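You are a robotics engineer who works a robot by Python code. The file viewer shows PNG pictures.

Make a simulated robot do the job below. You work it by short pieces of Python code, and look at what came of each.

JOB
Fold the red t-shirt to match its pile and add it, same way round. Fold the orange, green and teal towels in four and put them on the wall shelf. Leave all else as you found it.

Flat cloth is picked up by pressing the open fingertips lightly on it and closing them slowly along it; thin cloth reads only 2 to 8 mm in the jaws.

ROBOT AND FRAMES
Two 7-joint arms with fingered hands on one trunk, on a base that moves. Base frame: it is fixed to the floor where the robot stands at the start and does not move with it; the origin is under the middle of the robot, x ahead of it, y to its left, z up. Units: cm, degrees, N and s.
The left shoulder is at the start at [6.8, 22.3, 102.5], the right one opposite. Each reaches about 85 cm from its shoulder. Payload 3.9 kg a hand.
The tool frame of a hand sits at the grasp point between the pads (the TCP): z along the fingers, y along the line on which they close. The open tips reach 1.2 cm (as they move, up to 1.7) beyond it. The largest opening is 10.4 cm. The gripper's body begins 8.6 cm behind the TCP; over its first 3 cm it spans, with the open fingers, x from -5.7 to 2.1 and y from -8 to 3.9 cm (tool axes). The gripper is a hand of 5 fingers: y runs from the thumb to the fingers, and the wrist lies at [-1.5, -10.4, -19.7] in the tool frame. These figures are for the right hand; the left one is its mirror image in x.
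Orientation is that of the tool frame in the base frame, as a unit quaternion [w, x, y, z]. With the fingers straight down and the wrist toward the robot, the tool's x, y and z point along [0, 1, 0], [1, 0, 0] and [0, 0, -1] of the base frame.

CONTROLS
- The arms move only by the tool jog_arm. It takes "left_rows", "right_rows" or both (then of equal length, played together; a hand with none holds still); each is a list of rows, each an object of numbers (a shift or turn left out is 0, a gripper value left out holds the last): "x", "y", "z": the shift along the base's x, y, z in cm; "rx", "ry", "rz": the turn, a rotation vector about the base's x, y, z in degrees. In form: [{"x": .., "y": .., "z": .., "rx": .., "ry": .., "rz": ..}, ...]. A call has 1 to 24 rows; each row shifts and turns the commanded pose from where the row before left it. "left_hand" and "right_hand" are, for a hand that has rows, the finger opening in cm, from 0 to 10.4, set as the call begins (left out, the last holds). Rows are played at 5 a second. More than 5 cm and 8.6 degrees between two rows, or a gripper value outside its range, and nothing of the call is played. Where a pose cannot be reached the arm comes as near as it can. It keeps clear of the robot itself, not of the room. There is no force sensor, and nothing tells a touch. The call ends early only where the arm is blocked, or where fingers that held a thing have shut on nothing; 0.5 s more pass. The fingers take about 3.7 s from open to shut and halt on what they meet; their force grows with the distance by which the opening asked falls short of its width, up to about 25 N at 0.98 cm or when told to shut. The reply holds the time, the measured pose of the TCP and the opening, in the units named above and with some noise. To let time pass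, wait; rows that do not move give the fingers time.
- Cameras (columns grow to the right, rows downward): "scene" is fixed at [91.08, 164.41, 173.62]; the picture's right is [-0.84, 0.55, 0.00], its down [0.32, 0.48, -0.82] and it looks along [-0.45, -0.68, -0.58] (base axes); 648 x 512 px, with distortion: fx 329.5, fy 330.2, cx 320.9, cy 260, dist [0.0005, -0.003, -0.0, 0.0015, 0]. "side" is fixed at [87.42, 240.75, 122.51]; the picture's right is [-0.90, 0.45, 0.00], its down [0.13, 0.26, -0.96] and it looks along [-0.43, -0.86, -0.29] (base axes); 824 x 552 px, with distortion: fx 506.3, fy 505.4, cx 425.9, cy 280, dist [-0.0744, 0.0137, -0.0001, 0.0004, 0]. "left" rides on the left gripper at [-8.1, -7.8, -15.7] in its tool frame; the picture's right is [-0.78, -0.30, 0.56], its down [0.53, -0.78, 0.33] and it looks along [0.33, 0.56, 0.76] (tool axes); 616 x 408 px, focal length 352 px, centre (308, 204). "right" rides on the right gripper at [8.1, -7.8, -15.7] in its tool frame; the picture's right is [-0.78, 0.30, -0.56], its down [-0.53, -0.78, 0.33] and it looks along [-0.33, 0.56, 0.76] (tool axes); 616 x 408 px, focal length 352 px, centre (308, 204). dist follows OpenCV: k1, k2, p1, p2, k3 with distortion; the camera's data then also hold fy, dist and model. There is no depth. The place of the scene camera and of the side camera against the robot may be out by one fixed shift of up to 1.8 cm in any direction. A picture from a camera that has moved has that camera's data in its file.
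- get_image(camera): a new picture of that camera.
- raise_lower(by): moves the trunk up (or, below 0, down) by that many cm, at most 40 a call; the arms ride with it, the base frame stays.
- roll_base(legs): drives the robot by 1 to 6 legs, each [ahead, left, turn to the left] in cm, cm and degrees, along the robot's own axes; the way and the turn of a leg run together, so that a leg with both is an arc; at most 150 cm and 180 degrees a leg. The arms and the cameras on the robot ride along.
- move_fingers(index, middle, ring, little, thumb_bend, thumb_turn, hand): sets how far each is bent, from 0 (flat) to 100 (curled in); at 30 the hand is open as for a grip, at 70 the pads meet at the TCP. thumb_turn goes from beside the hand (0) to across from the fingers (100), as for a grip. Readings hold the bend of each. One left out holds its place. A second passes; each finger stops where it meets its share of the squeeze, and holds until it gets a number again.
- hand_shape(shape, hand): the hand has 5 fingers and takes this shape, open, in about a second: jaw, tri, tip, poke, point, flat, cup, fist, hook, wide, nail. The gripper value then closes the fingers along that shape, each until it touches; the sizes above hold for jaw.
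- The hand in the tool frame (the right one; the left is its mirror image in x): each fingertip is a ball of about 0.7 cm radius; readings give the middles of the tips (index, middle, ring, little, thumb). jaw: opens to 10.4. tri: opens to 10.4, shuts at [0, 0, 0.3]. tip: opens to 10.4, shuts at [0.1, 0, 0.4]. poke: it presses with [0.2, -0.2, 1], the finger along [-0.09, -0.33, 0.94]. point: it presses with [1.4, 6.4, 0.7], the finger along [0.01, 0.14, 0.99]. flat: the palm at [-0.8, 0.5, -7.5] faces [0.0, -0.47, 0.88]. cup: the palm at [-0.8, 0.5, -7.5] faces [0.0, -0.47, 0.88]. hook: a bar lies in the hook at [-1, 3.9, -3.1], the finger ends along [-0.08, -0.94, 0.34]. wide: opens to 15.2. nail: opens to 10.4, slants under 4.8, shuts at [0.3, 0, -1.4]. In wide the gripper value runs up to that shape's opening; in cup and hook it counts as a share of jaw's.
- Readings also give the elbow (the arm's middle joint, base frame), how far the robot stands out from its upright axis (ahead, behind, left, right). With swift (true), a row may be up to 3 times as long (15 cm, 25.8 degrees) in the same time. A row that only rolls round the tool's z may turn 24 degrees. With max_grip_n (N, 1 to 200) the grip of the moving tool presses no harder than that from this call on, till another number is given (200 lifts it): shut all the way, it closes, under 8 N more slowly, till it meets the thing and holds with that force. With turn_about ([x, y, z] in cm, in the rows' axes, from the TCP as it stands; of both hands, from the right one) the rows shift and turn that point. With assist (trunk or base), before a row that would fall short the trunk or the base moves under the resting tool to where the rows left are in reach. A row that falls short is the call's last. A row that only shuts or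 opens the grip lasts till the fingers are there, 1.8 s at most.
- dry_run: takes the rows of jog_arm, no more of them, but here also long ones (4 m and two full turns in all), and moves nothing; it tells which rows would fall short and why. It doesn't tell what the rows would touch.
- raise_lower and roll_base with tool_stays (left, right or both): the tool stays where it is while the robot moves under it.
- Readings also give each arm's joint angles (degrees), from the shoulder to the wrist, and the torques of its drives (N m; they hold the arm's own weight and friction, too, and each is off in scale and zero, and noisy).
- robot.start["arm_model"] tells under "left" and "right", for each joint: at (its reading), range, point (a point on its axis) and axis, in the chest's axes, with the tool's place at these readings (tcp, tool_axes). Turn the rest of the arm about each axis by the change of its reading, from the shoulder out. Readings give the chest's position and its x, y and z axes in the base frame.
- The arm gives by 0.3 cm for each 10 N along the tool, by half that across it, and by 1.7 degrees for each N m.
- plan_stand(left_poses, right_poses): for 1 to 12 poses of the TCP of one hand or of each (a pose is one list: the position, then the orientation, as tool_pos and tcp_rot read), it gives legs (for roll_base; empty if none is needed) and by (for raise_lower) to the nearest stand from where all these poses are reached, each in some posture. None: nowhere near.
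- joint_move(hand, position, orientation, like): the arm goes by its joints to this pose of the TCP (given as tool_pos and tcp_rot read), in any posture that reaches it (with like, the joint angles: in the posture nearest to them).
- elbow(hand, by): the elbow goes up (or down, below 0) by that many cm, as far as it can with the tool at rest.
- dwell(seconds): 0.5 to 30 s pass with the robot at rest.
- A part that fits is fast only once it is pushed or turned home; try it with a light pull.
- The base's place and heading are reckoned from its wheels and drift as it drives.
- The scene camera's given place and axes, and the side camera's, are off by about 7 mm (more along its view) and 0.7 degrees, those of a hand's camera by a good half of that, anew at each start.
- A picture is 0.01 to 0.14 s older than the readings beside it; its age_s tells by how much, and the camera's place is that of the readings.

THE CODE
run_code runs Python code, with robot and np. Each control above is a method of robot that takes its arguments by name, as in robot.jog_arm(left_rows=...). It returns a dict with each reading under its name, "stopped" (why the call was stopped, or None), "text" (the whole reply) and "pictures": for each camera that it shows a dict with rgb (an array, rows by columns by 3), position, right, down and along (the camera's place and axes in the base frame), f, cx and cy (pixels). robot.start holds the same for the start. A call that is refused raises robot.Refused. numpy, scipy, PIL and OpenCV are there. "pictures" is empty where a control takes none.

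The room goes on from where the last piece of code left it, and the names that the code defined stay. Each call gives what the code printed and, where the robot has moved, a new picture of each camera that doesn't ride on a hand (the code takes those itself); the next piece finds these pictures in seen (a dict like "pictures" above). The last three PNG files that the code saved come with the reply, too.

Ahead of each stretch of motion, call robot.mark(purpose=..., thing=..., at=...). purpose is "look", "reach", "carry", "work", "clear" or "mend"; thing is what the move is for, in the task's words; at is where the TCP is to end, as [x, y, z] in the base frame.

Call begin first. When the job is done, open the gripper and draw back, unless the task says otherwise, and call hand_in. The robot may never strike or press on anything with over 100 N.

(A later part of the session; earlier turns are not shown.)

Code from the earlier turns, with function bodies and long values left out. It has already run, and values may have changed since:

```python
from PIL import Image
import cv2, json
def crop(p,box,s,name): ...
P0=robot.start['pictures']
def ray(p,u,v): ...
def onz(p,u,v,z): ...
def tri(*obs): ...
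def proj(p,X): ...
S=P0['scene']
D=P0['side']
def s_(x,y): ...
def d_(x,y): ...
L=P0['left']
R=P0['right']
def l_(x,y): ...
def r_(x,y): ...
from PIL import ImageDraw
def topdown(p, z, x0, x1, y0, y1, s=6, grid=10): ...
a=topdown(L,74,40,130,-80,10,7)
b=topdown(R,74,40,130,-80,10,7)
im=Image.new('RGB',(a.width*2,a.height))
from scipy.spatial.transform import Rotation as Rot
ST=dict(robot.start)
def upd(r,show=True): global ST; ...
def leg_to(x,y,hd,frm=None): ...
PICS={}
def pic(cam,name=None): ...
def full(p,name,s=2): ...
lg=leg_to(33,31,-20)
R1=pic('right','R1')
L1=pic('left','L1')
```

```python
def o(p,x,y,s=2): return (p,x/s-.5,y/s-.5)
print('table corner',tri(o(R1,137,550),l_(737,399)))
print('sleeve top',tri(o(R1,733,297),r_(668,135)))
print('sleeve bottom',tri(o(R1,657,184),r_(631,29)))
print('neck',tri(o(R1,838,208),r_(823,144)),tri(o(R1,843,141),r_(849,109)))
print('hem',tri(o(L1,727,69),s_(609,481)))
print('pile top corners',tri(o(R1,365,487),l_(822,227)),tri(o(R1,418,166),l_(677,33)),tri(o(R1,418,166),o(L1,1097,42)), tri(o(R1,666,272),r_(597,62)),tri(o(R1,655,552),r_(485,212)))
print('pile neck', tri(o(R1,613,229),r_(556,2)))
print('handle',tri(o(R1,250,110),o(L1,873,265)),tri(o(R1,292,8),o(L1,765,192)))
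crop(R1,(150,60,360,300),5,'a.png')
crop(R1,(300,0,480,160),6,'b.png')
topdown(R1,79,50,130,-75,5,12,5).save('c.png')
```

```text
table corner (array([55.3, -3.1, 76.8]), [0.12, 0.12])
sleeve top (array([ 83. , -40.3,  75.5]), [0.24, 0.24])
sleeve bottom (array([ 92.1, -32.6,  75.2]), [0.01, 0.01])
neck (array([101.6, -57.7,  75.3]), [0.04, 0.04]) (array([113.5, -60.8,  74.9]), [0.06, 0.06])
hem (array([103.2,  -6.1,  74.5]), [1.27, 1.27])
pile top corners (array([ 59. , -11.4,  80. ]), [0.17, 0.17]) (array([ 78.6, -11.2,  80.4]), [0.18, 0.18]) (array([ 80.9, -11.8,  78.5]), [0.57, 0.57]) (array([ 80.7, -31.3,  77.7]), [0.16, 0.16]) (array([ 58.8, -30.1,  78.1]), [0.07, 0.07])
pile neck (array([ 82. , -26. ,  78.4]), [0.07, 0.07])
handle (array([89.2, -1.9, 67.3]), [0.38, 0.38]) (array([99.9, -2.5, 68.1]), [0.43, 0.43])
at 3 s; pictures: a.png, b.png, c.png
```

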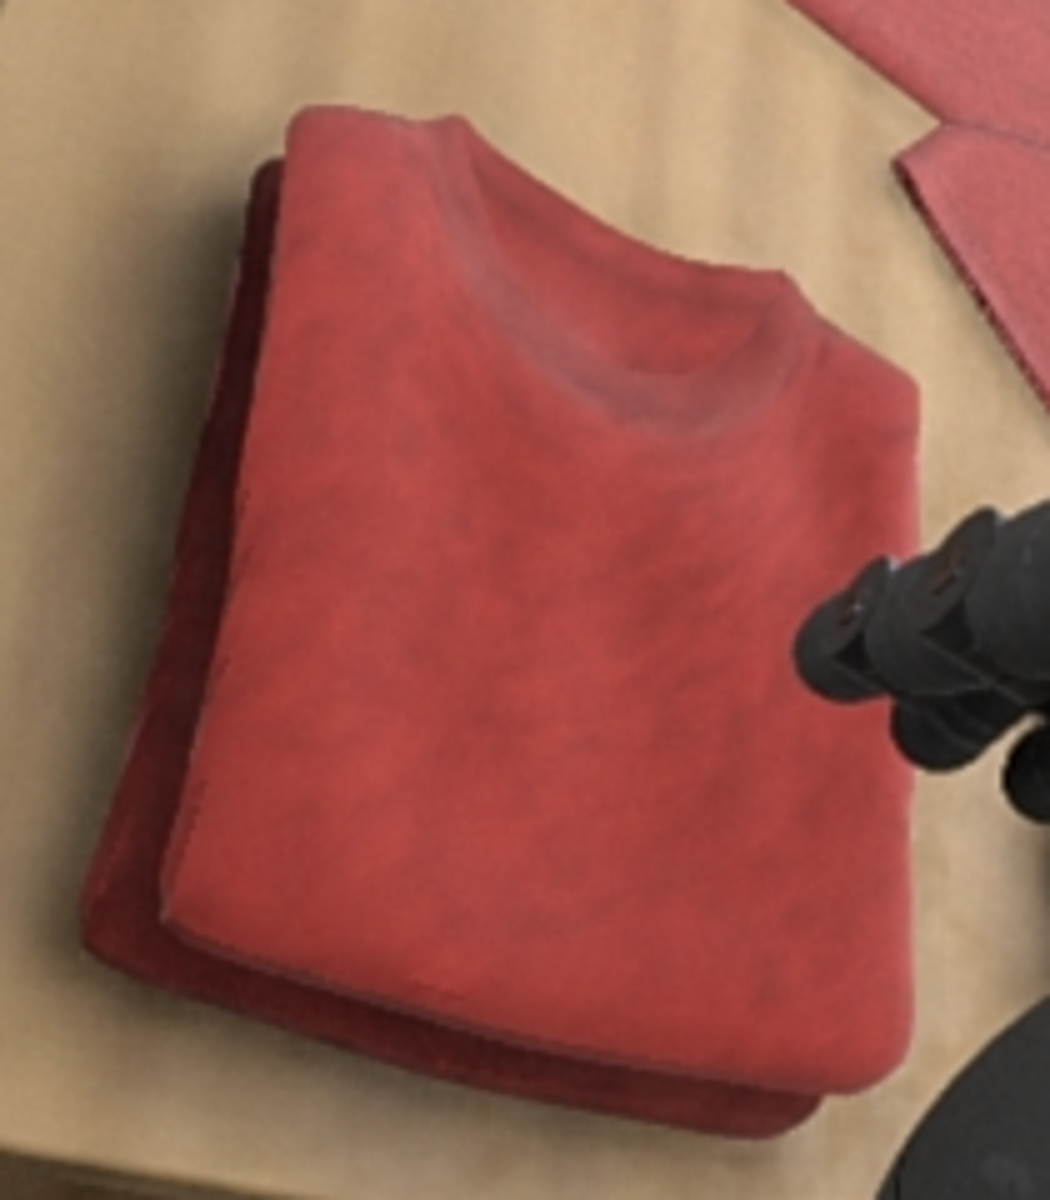

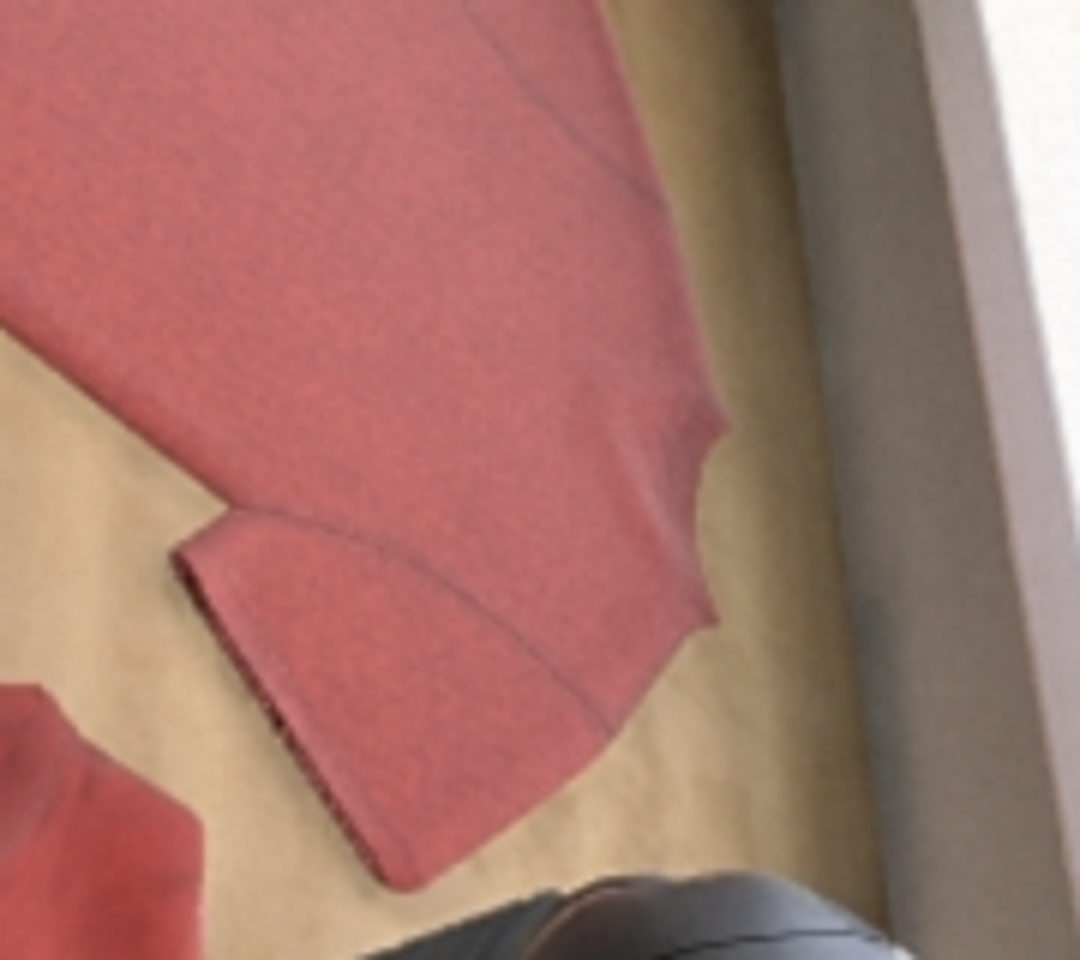

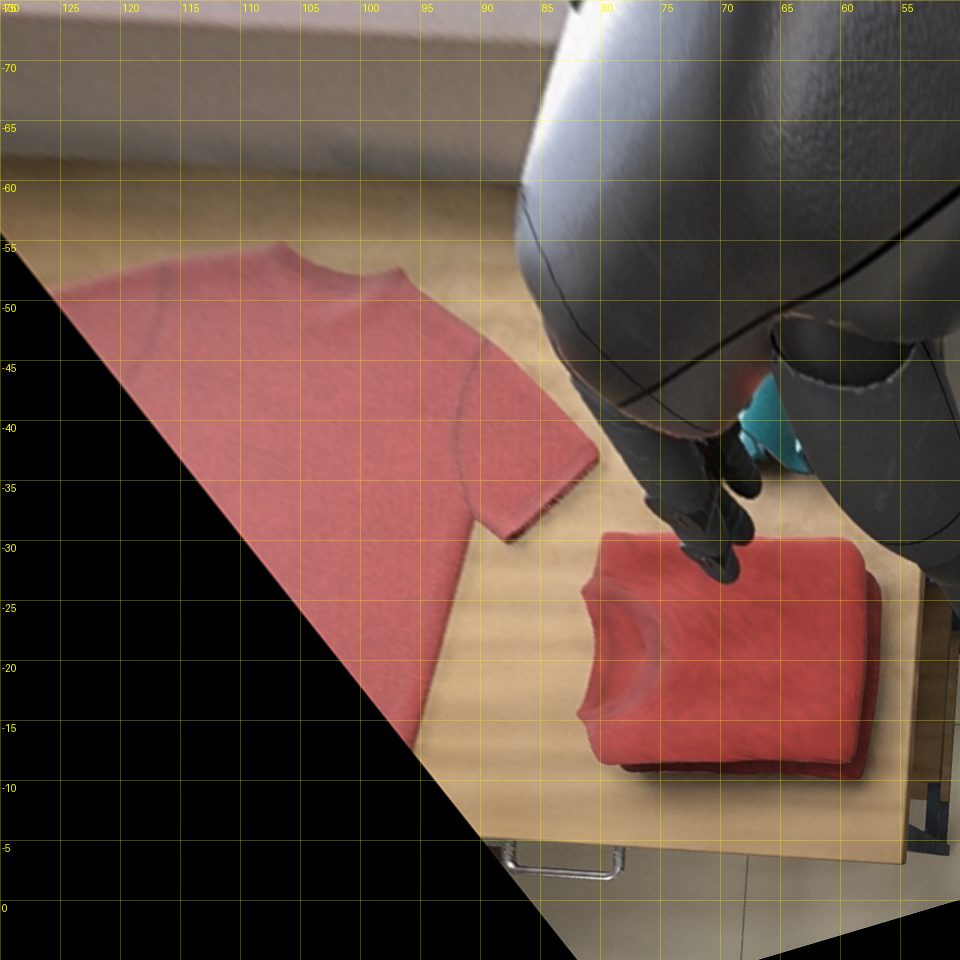

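```python
def plane(p,a,b,s=2):
    o1,r1=ray(*o(p,*a,s));_,r2=ray(*o(p,*b,s));n=np.cross(r1,r2);n/=np.linalg.norm(n);return n,n@o1
def line_at_x(pl1,pl2,x):
    A=np.array([pl1[0],pl2[0],[1,0,0]]);return np.linalg.solve(A,[pl1[1],pl2[1],x]).round(1)
crop(R,(400,0,520,200),6,'a.png');crop(R1,(400,0,520,200),6,'b.png')
for n,a,b in [('sill bottom',((905,0),(967,355)),((932,0),(866,295))),('sill top',((922,0),(1000,390)),((955,0),(888,305))),('table back',((857,0),(893,300)),((915,0),(853,290)))]:
    print(n,[line_at_x(plane(R1,*a),plane(R,*b),x) for x in (70,110)])
crop(D,(0,120,120,260),8,'c.png')
```

```text
sill bottom [array([ 70. , -56.6,  86.3]), array([110. , -60. ,  85.7])]
sill top [array([ 70. , -57.2,  88.1]), array([110. , -62.7,  86.4])]
table back [array([ 70. , -67.1,  73. ]), array([110. , -68.1,  74.2])]
at 3 s; pictures: a.png, b.png, c.png
```

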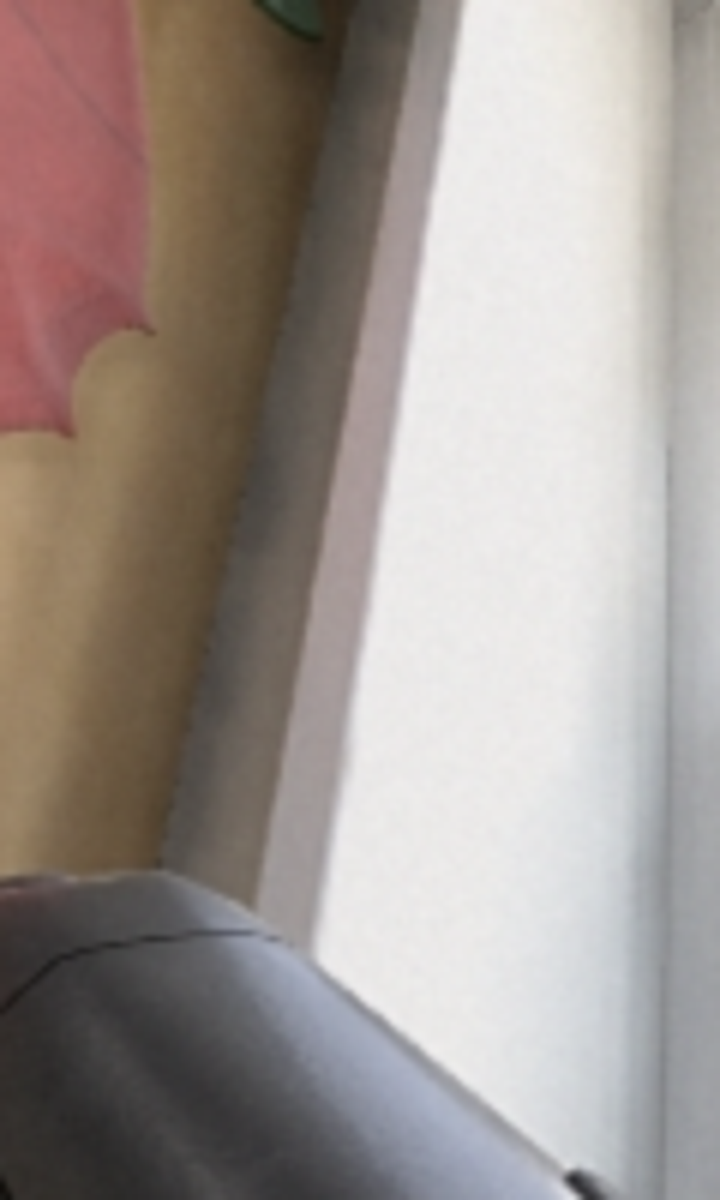

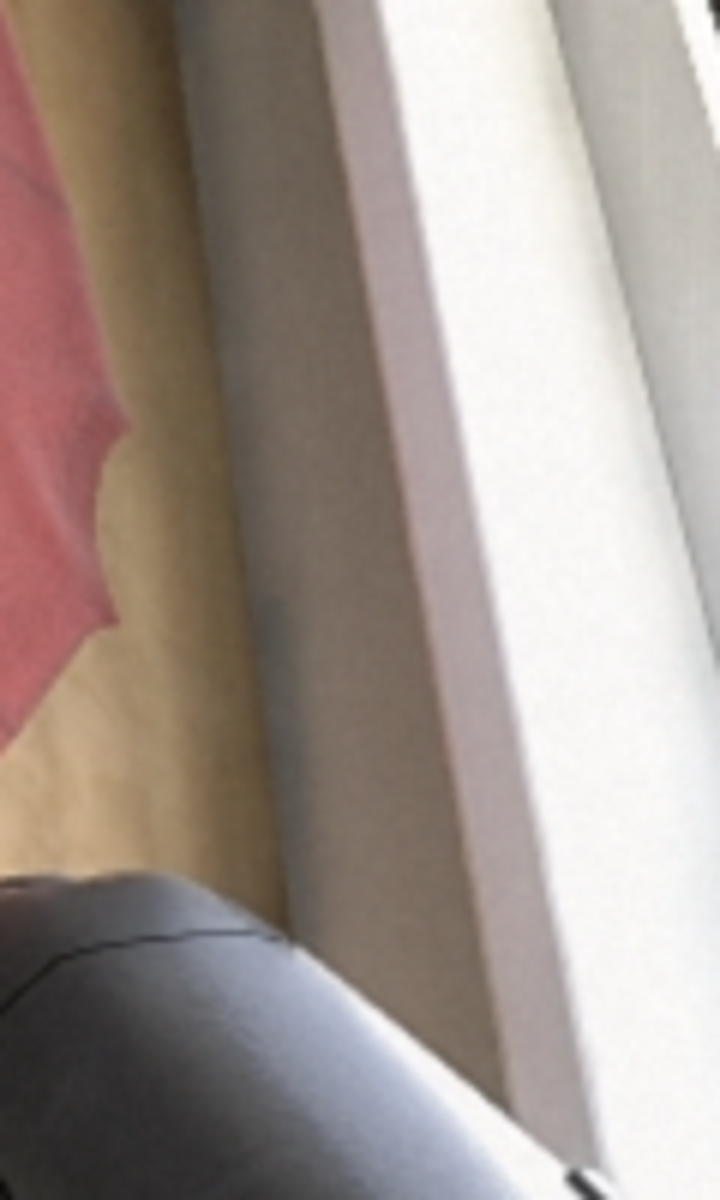

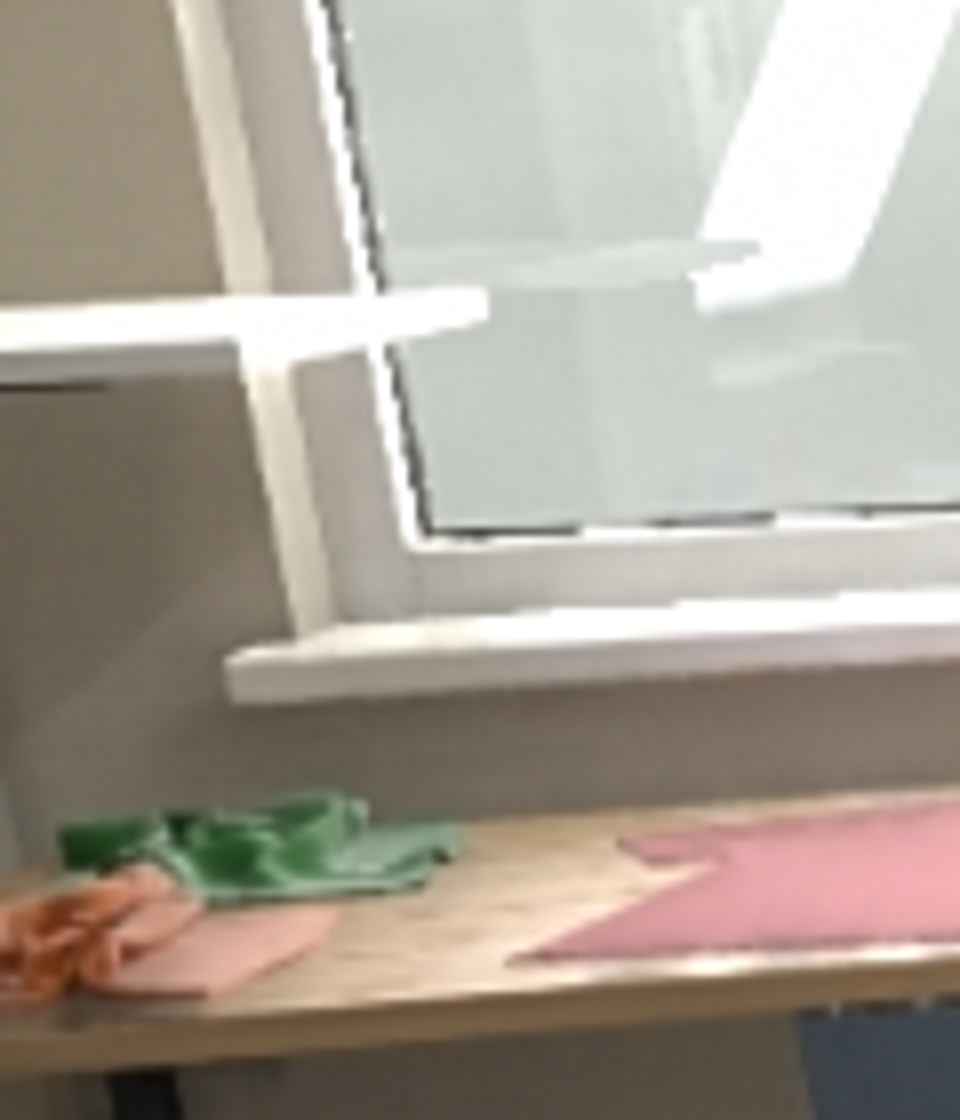

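```python
from scipy.optimize import least_squares
from scipy.spatial.transform import Slerp
AM=robot.start['arm_model']
def fk(h,q):
    m=AM[h];Rm=np.eye(3);t=np.zeros(3);pts=[]
    for i in range(7):
        a=np.array(m['axis'][i]);a=a/np.linalg.norm(a);p=np.array(m['point'][i])
        pts.append(Rm@p+t)
        Ri=Rot.from_rotvec(a*np.radians(q[i]-m['at'][i])).as_matrix()
        t=t+Rm@(p-Ri@p);Rm=Rm@Ri
    return Rm@np.array(m['tcp'])+t, Rm@np.array(m['tool_axes']).T, np.array(pts)
def Rz(d): return Rot.from_euler('z',d,degrees=True).as_matrix()
def chest(base,z=103.5,pitch=11.65,fx=2.9):
    Rb=Rz(base[2]);return np.array([base[0],base[1],0])+Rb@np.array([fx,0,z]), Rb@Rot.from_euler('y',pitch,degrees=True).as_matrix()
RD=np.array([[0,1,0],[1,0,0],[0,0,-1.]]).T
def ori(yaw,tilt=0,roll=0):
    # yaw: world heading of tool y; tilt>0: fingers point toward +tool y (wrist lower); roll: about tool y
    return Rz(yaw)@Rot.from_euler('y',-tilt,degrees=True).as_matrix()@RD@Rot.from_euler('y',roll,degrees=True).as_matrix()
def q2R(q): return Rot.from_quat([q[1],q[2],q[3],q[0]]).as_matrix()
def R2q(M): x=Rot.from_matrix(M).as_quat();return [float(x[3]),float(x[0]),float(x[1]),float(x[2])]
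def ik(h,p,M,ch,q0,w=0.002):
    cp,cR=ch;pl=cR.T@(np.array(p)-cp);Ml=cR.T@M
    rg=np.array(AM[h]['range']);lo=rg[:,0]+2;hi=rg[:,1]-2;q0=np.clip(q0,lo+.1,hi-.1)
    def f(q):
        a,b,_=fk(h,q)
        return np.r_[a-pl,Rot.from_matrix(b@Ml.T).as_rotvec()*30,w*(q-q0)]
    s=least_squares(f,q0,bounds=(lo,hi),max_nfev=60)
    a,b,pts=fk(h,s.x)
    return s.x,float(np.linalg.norm(s.fun[:6])),(cR@pts.T).T+cp
for h in ('left','right'):
    a,b,pts=fk(h,ST[h+'_joint angles']);cp=np.array(ST['chest position']);cR=np.array(ST['chest axes']).T
    print(h,(cR@a+cp).round(1),ST[h+'_tool_pos'],(cR@pts[3]+cp).round(1),ST[h+'_elbow'])
print(ST['chest position'],ST['chest axes'],ST['stands out'])
# shirt frame estimate
O=np.array([119.8,-10.6]);hd=-104.3
V=np.array([np.cos(np.radians(hd)),np.sin(np.radians(hd))]);U=np.array([-V[1],V[0]])
def uv(u,v,z=76.3): return np.r_[O+u*U+v*V,z]
for n,p in [('slTop',(83,-40.3)),('slBot',(92.1,-32.6)),('neckR',(101.6,-57.7)),('neckL',(113.5,-60.8)),('hemR',(103,-6.2))]:
    d=np.array(p)-O;print(n,round(d@U,1),round(d@V,1))
def pose7(p,M): return [float(x) for x in p]+R2q(M)
Lp=[pose7(uv(25.5,35),ori(hd-75)),pose7(uv(9,35,90),ori(hd-75)),pose7(uv(-6,35),ori(hd-75)),pose7(uv(-16.5,2.5),ori(hd-90)),pose7(uv(-3,2.5),ori(hd-90))]
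Rp=[pose7(uv(16.5,2.5),ori(hd+90)),pose7(uv(9,2.5,83),ori(hd+90)),pose7(uv(3,2.5),ori(hd+90)),pose7(uv(-25.5,35),ori(hd+75)),pose7(uv(6,35),ori(hd+75))]
r=robot.plan_stand(left_poses=Lp,right_poses=Rp);print(r['text'])
for dist in (24,27,30,33):
    b=np.r_[O-dist*V,hd];ch=chest(b);print(dist,b.round(1))
    for h,PP in (('left',Lp),('right',Rp)):
        for P in PP:
            q,e,pts=ik(h,P[:3],q2R(P[3:]),ch,np.array([70,60,-60,100,70,-50,50.]))
            print('  ',h,np.round(P[:3]),q.round(0),round(e,2),pts[3].round(0))
```

```text
left [73.9 15.1 93.2] [73.95, 15.03, 93.39] [ 78.8  46.8 112.4] [78.2, 46.6, 112.7]
right [ 53.2 -13.6  97.8] [53.17, -13.73, 97.97] [ 12.7 -10.8 119.5] [12.1, -11.1, 119.4]
[36.69, 30.77, 103.42] [[0.9226, -0.3264, -0.2058], [0.333, 0.9429, -0.0031], [0.195, -0.0657, 0.9786]] [51.0, 43.0, 35.0, 55.0]
slTop -28.3 37.9
slBot -21.4 28.2
neckR -6.0 50.1
neckL 6.3 50.2
hemR -17.4 -0.1
legs: [[97.5, 15.0, 0.0], [0.0, 0.0, -90.0]]
by: -10.0
24 [ 125.7   12.7 -104.3]
   left [136. -51.  76.] [ 74.  45. -53.  73.  97. -78. -56.] 0.0 [162. -26.  92.]
   left [120. -47.  90.] [ 91.  29. -58.  78.  93. -82. -30.] 0.0 [153. -31.  98.]
   left [105. -43.  76.] [ 83.  11. -69.  68.  82. -64. -26.] 0.0 [143. -31.  93.]
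   left [103.  -9.  76.] [ 83.   3. -89. 118.  58. -65.  25.] 0.0 [138. -30.  92.]
   left [116. -12.  76.] [ 79.  29. -85. 137.  62. -65.  17.] 0.0 [153. -29.  91.]
   right [135. -17.  76.] [ 83.   4. -89. 118.  58. -65.  25.] 0.0 [ 95. -18.  92.]
   right [128. -15.  83.] [ 90.  16. -80. 131.  70. -69.  25.] 0.0 [ 88. -17.  96.]
   right [122. -14.  76.] [ 79.  30. -84. 138.  62. -65.  17.] 0.0 [ 82. -11.  91.]
   right [ 86. -38.  76.] [ 73.  45. -53.  73.  97. -78. -57.] 0.0 [76. -4. 92.]
   right [117. -46.  76.] [ 83.  12. -69.  68.  82. -64. -26.] 0.0 [ 90. -17.  93.]
27 [ 126.5   15.6 -104.3]
   left [136. -51.  76.] [ 77.  39. -53.  62.  95. -80. -61.] 0.0 [159. -25.  92.]
   left [120. -47.  90.] [ 92.  25. -58.  68.  92. -83. -35.] 0.0 [151. -29.  99.]
   left [105. -43.  76.] [ 84.   7. -67.  57.  83. -65. -33.] 0.0 [141. -27.  93.]
   left [103.  -9.  76.] [ 83.   5. -87. 114.  62. -63.  19.] 0.0 [140. -27.  92.]
   left [116. -12.  76.] [ 79.  30. -83. 132.  66. -63.  10.] 0.0 [154. -27.  92.]
   right [135. -17.  76.] [ 83.   5. -87. 114.  62. -63.  19.] 0.0 [ 95. -15.  92.]
   right [128. -15.  83.] [ 89.  17. -78. 127.  74. -68.  18.] 0.0 [ 88. -14.  96.]
   right [122. -14.  76.] [ 79.  31. -83. 133.  67. -63.  10.] 0.0 [82. -8. 92.]
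   right [ 86. -38.  76.] [ 77.  39. -53.  62.  95. -80. -61.] 0.0 [78. -4. 93.]
   right [117. -46.  76.] [ 84.   7. -67.  57.  83. -65. -33.] 0.0 [ 93. -15.  93.]
30 [ 127.2   18.5 -104.3]
   left [136. -51.  76.] [ 81.  33. -52.  49.  94. -82. -67.] 0.0 [157. -24.  93.]
   left [120. -47.  90.] [ 94.  20. -57.  56.  91. -84. -42.] 0.0 [149. -26. 100.]
   left [105. -43.  76.] [ 85.   1. -63.  43.  84. -67. -42.] 0.0 [138. -24.  94.]
   left [103.  -9.  76.] [ 83.   6. -86. 109.  66. -62.  13.] 0.0 [141. -24.  92.]
   left [116. -12.  76.] [ 79.  31. -81. 127.  71. -62.   4.] 0.0 [155. -24.  92.]
   right [135. -17.  76.] [ 83.   6. -86. 109.  66. -62.  13.] 0.0 [ 95. -12.  92.]
   right [128. -15.  83.] [ 88.  18. -77. 122.  76. -67.  12.] 0.0 [ 88. -11.  96.]
   right [122. -14.  76.] [ 79.  31. -81. 127.  71. -62.   4.] 0.0 [83. -5. 92.]
   right [ 86. -38.  76.] [ 81.  33. -52.  49.  94. -82. -67.] 0.0 [81. -5. 94.]
   right [117. -46.  76.] [ 85.   1. -63.  43.  84. -67. -42.] 0.0 [ 97. -14.  94.]
33 [ 128.    21.4 -104.3]
   left [136. -51.  76.] [ 86.  24. -51.  31.  91. -83. -76.] 0.01 [152. -22.  96.]
   left [120. -47.  90.] [ 98.  13. -55.  41.  90. -85. -50.] 0.0 [146. -23. 101.]
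   left [105. -43.  76.] [ 91. -10. -56.  17.  83. -67. -58.] 0.02 [133. -20.  97.]
   left [103.  -9.  76.] [ 83.   6. -84. 104.  69. -61.   6.] 0.0 [142. -21.  92.]
   left [116. -12.  76.] [ 79.  30. -79. 122.  75. -62.  -2.] 0.0 [156. -21.  92.]
   right [135. -17.  76.] [ 83.   7. -84. 104.  69. -61.   6.] 0.0 [95. -9. 92.]
   right [128. -15.  83.] [ 88.  19. -76. 116.  79. -68.   5.] 0.0 [89. -7. 95.]
   right [122. -14.  76.] [ 79.  31. -79. 122.  75. -62.  -3.] 0.0 [83. -2. 92.]
   right [ 86. -38.  76.] [ 86.  24. -51.  30.  91. -83. -76.] 0.01 [86. -5. 96.]
   right [117. -46.  76.] [ 90.  -9. -56.  18.  83. -68. -57.] 0.02 [104. -12.  97.]
at 3 s; pictures: scene, side
```

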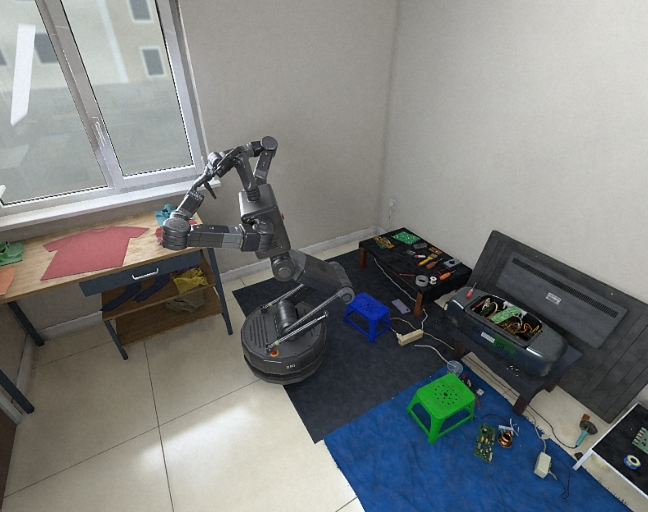

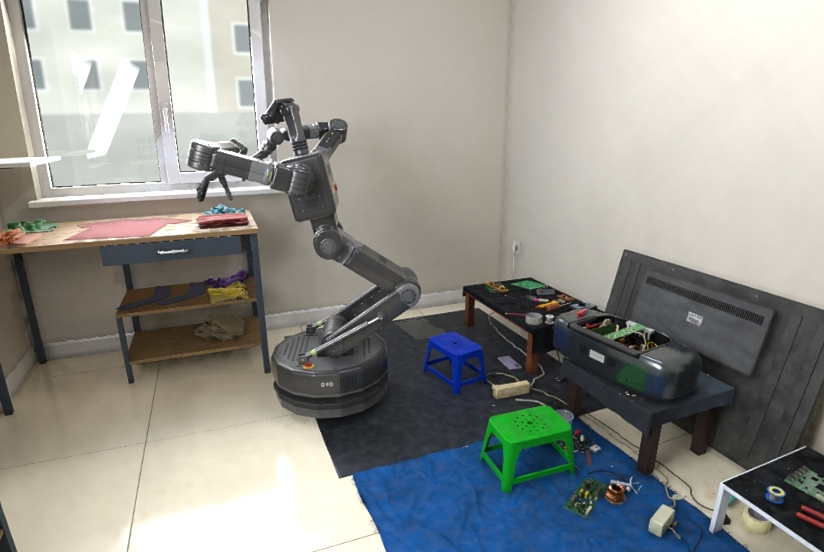

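```python
crop(S,(0,160,80,300),8,'a.png')
crop(S,(195,150,275,230),10,'b.png')
crop(D,(245,130,325,210),10,'c.png')
st0=robot.start
for h in ('left','right'):
    M=q2R(st0[h+'_tcp_rot']);tips=np.array(st0[h+'_fingertips'])@M.T+np.array(st0[h+'_tool_pos'])
    print(h,tips.round(1));print(((proj(S,tips)+.5-[195,150])*10).round(0));print(((proj(D,tips)+.5-[245,130])*10).round(0))
```

```text
left [[49.3 -2.9 93.1]
 [49.4 -1.2 93. ]
 [49.6  0.5 93.4]
 [49.3  2.  95.3]
 [37.6 -2.3 93.2]]
[[228. 579.]
 [238. 594.]
 [243. 599.]
 [251. 575.]
 [434. 529.]]
[[212. 632.]
 [217. 639.]
 [219. 634.]
 [227. 594.]
 [464. 614.]]
right [[ 39.3 -35.8  97.7]
 [ 39.4 -37.5  97.6]
 [ 39.3 -39.2  98. ]
 [ 39.2 -40.8  99.9]
 [ 27.6 -36.4  97.7]]
[[196. 272.]
 [187. 265.]
 [178. 250.]
 [165. 213.]
 [374. 231.]]
[[292. 464.]
 [285. 462.]
 [280. 453.]
 [274. 415.]
 [510. 451.]]
at 3 s; pictures: a.png, b.png, c.png
```

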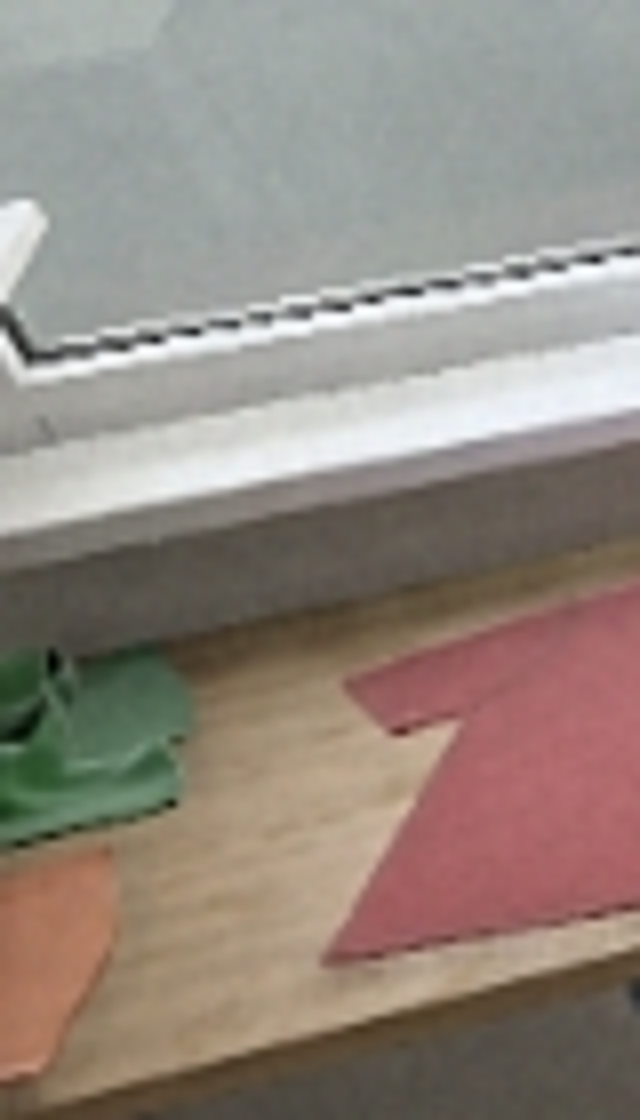

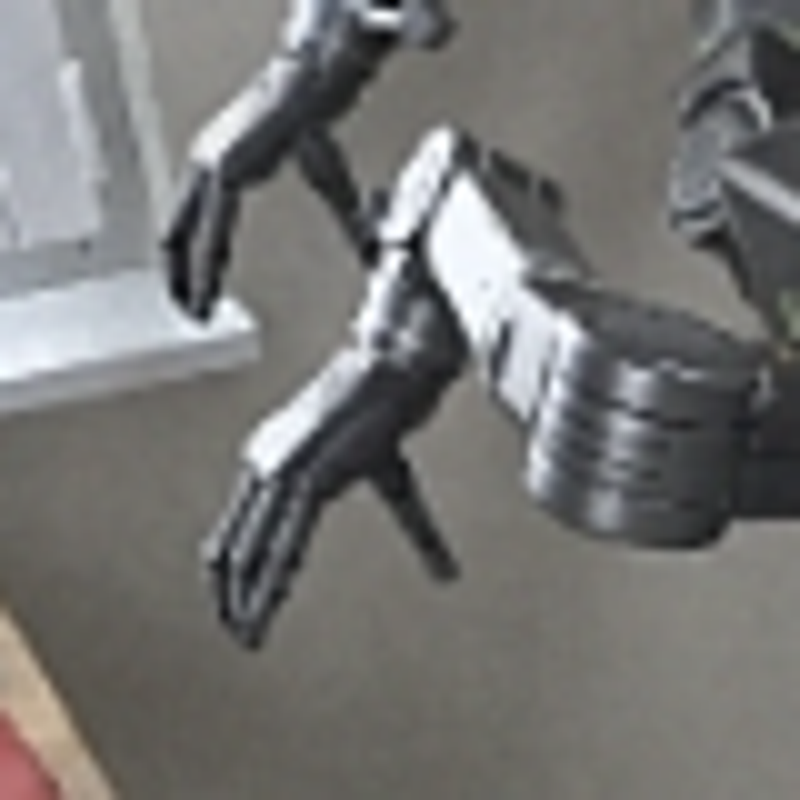

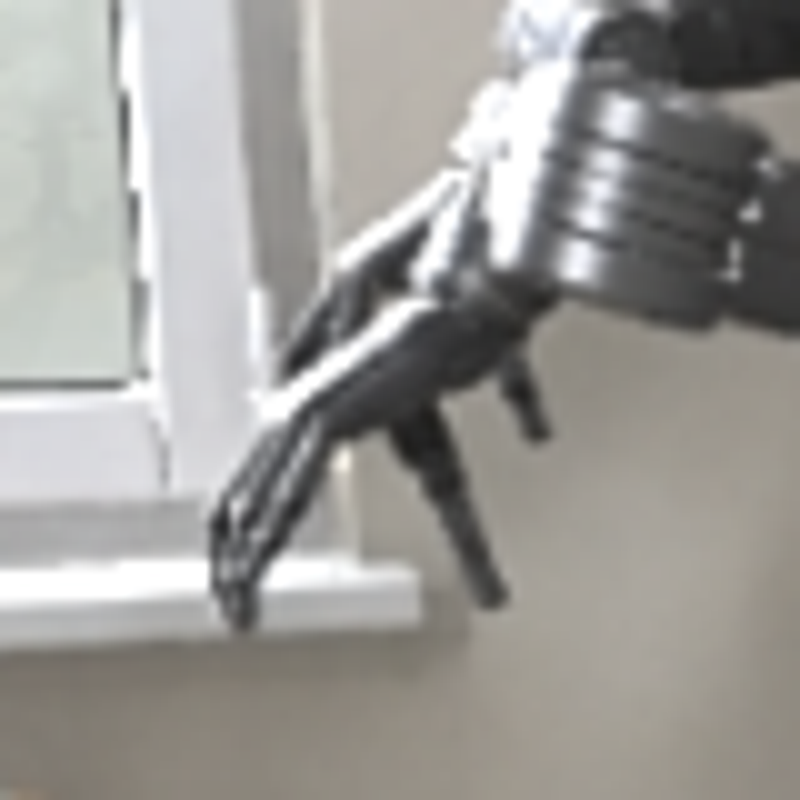

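```python
def adj(p,x):
    q=dict(p);M=Rot.from_rotvec(np.radians(x[:3])).as_matrix()
    for k in('right','down','along'): q[k]=M@np.array(p[k])
    q['position']=np.array(p['position'])+x[3:6];return q
def sb(x,y): return (195+x/10-.5,150+y/10-.5)
def db(x,y): return (245+x/10-.5,130+y/10-.5)
ptsS=[((37.6,-2.3,93.2),sb(443,568)),((49.6,0.5,93.4),sb(250,637)),((39.3,-35.8,97.7),sb(200,310)),
 ((55.5,-3,75),s_(1068,360)[1:]),((83,-40.3,75.3),s_(746,292)[1:]),((92.1,-32.6,75.2),s_(690,338)[1:]),((101.6,-57.7,75.3),s_(560,279)[1:]),((113.5,-60.8,75.2),s_(452,296)[1:]),((56.3,-5.5,0),s_(1155,822)[1:])]
ptsD=[((37.6,-2.3,93.2),db(490,597)),((49.4,-1.2,93),db(238,618)),((27.6,-36.4,97.7),db(538,432)),
 ((55.5,-3,75),d_(1031,394)[1:]),((83,-40.3,75.3),d_(768,360)[1:]),((103,-6.2,75.2),d_(600,424)[1:]),((56.3,-5.5,0),d_(1071,971)[1:])]
def res(x):
    out=[]
    for p,pts,xx in ((S,ptsS,np.r_[x[0:3],x[3:6]+x[12:15]]),(D,ptsD,np.r_[x[6:9],x[9:12]+x[12:15]])):
        q=adj(p,xx);out+=list((proj(q,[a for a,b in pts])-np.array([b for a,b in pts])).ravel()/0.7)
    return np.r_[out,x[0:3]/.5,x[3:6]/.6,x[6:9]/.5,x[9:12]/.6,x[12:]/1.0]
s=least_squares(res,np.zeros(15));x=s.x;print(x.round(2));print((s.fun[:32]*.7).round(1))
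XS=np.r_[x[0:3],x[3:6]+x[12:15]];XD=np.r_[x[6:9],x[9:12]+x[12:15]]
S2=adj(S,XS);D2=adj(D,XD)
def s2(x,y): return (S2,)+s_(x,y)[1:]
def d2(x,y): return (D2,)+d_(x,y)[1:]
print('hemL',tri(s2(202,552),d2(254,440)),onz(*s2(202,552),75.2),'slL',tri(s2(214,377),d2(307,381)),onz(*s2(214,377),75.2),'hemR',onz(*s2(609,481),75.2))
far=tri((S2,33/8-.5,160+200/8-.5),(D2,488/8-.5,120+288/8-.5));print('shelf far top',far)
print('shelf far bottom',tri((S2,47/8-.5,160+222/8-.5),(D2,490/8-.5,120+318/8-.5)))
for z in (108,109,110,111,112): print(z,onz(D2,61-.5,156-.5,z).round(1),onz(D2,235/8-.5,120+340/8-.5,z).round(1))
o_,r_r=ray(D2,235/8-.5,120+340/8-.5)
for y in (-20,-10,0,10,20): print(y,(o_+r_r*(y-o_[1])/r_r[1]).round(1))
topdown(S2,75.2,40,190,-80,10,8).save('a.png')
```

```text
[-0.73  0.37 -0.05  0.05  0.02 -0.01  0.21  0.8   0.24  0.16  0.11 -0.17
  0.58  0.36 -0.52]
[ 0.1 -0.2  0.2 -0.2  0.6  0.1  0.1  1.   0.6  0.4 -2.4  1.   0.6 -0.4
  0.  -0.5  0.4 -1.4  0.2 -0.3  0.5 -0.5 -0.1  0.1  0.4  1.2  0.9  0.5
 -2.1  0.5  0.2 -1.5]
hemL (array([137.4, -15.7,  74.8]), [0.05, 0.05]) [137.1733441  -15.02574689  75.2       ] slL (array([137.8, -54.8,  74.6]), [0.12, 0.12]) [137.42495957 -53.4839367   75.2       ] hemR [102.41536108  -6.32159997  75.2       ]
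shelf far top (array([141.3, -63.2, 108.6]), [0.08, 0.08])
shelf far bottom (array([141.6, -64.6, 106.7]), [0.01, 0.01])
108 [143.5 -76.5 108. ] [146.5 -23.5 108. ]
109 [139.5 -53.5 109. ] [142.3  -4.4 109. ]
110 [135.5 -30.5 110. ] [138.1  14.8 110. ]
111 [131.5  -7.6 111. ] [133.9  33.9 111. ]
112 [127.5  15.4 112. ] [129.6  53.1 112. ]
-20 [145.8 -20.  108.2]
-10 [143.5 -10.  108.7]
0 [141.3   0.  109.2]
10 [139.1  10.  109.8]
20 [136.9  20.  110.3]
at 3 s; pictures: a.png
```

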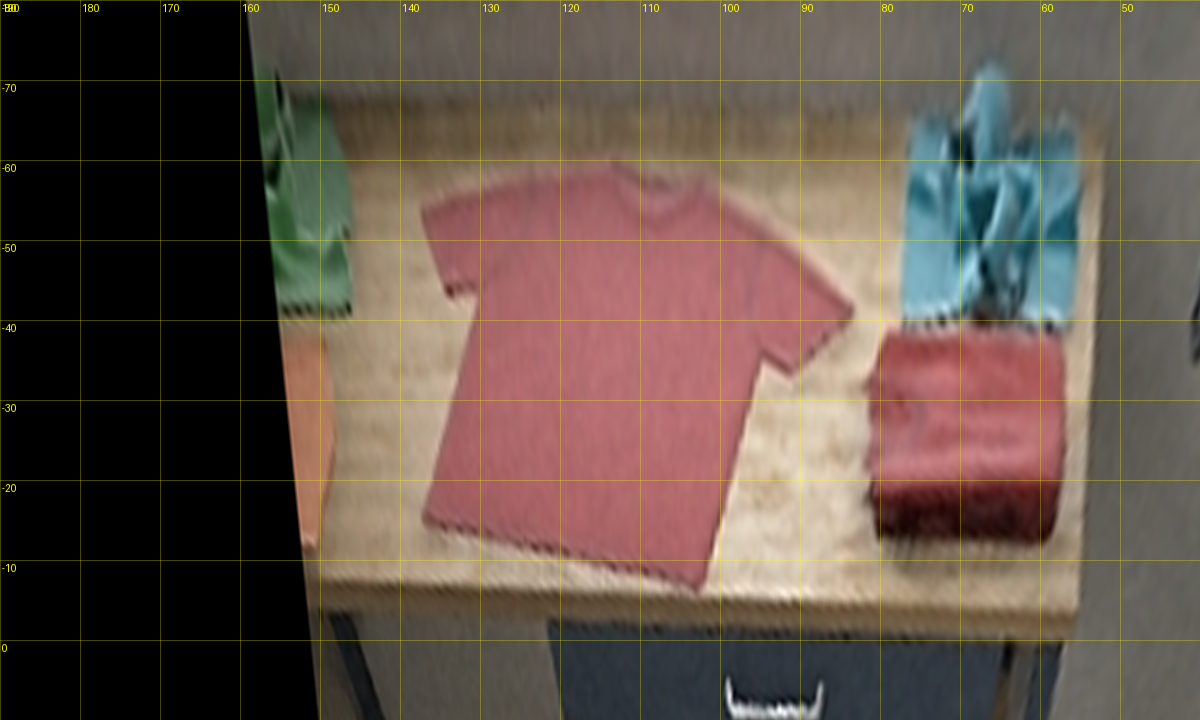

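```python
robot.mark(purpose='reach',thing='red t-shirt',at=[103,-20,93])
lg=leg_to(90,21,-70);print(lg)
r=upd(robot.roll_base(legs=[lg]))
R2=pic('right','R2');L2=pic('left','L2')
full(R2,'a.png');full(L2,'b.png')
topdown(L2,75.2,80,180,-75,5,10,5).save('c.png')
```

```text
[49.32471556990723, 33.4748934980589, -50.6]
t 7.0 stopped None base [90.47, 20.91, -69.3] trunk [-15.3, 23.9]
  left [103.45, -20.66, 93.25] [-0.001, 0.984, 0.177, 0.0] gap 10.36 elbow [130.9, -3.6, 112.6] q [119.8, 15.9, -86.4, 116.7, 73.1, -96.5, 99.3]
  right [68.0, -23.08, 97.75] [-0.002, 0.984, 0.175, 0.001] gap 10.36 elbow [44.0, 9.8, 119.6] q [52.5, 131.3, -23.4, 136.7, 111.5, -50.2, 28.7]
at 7 s; pictures: scene, side, a.png, b.png, c.png
```

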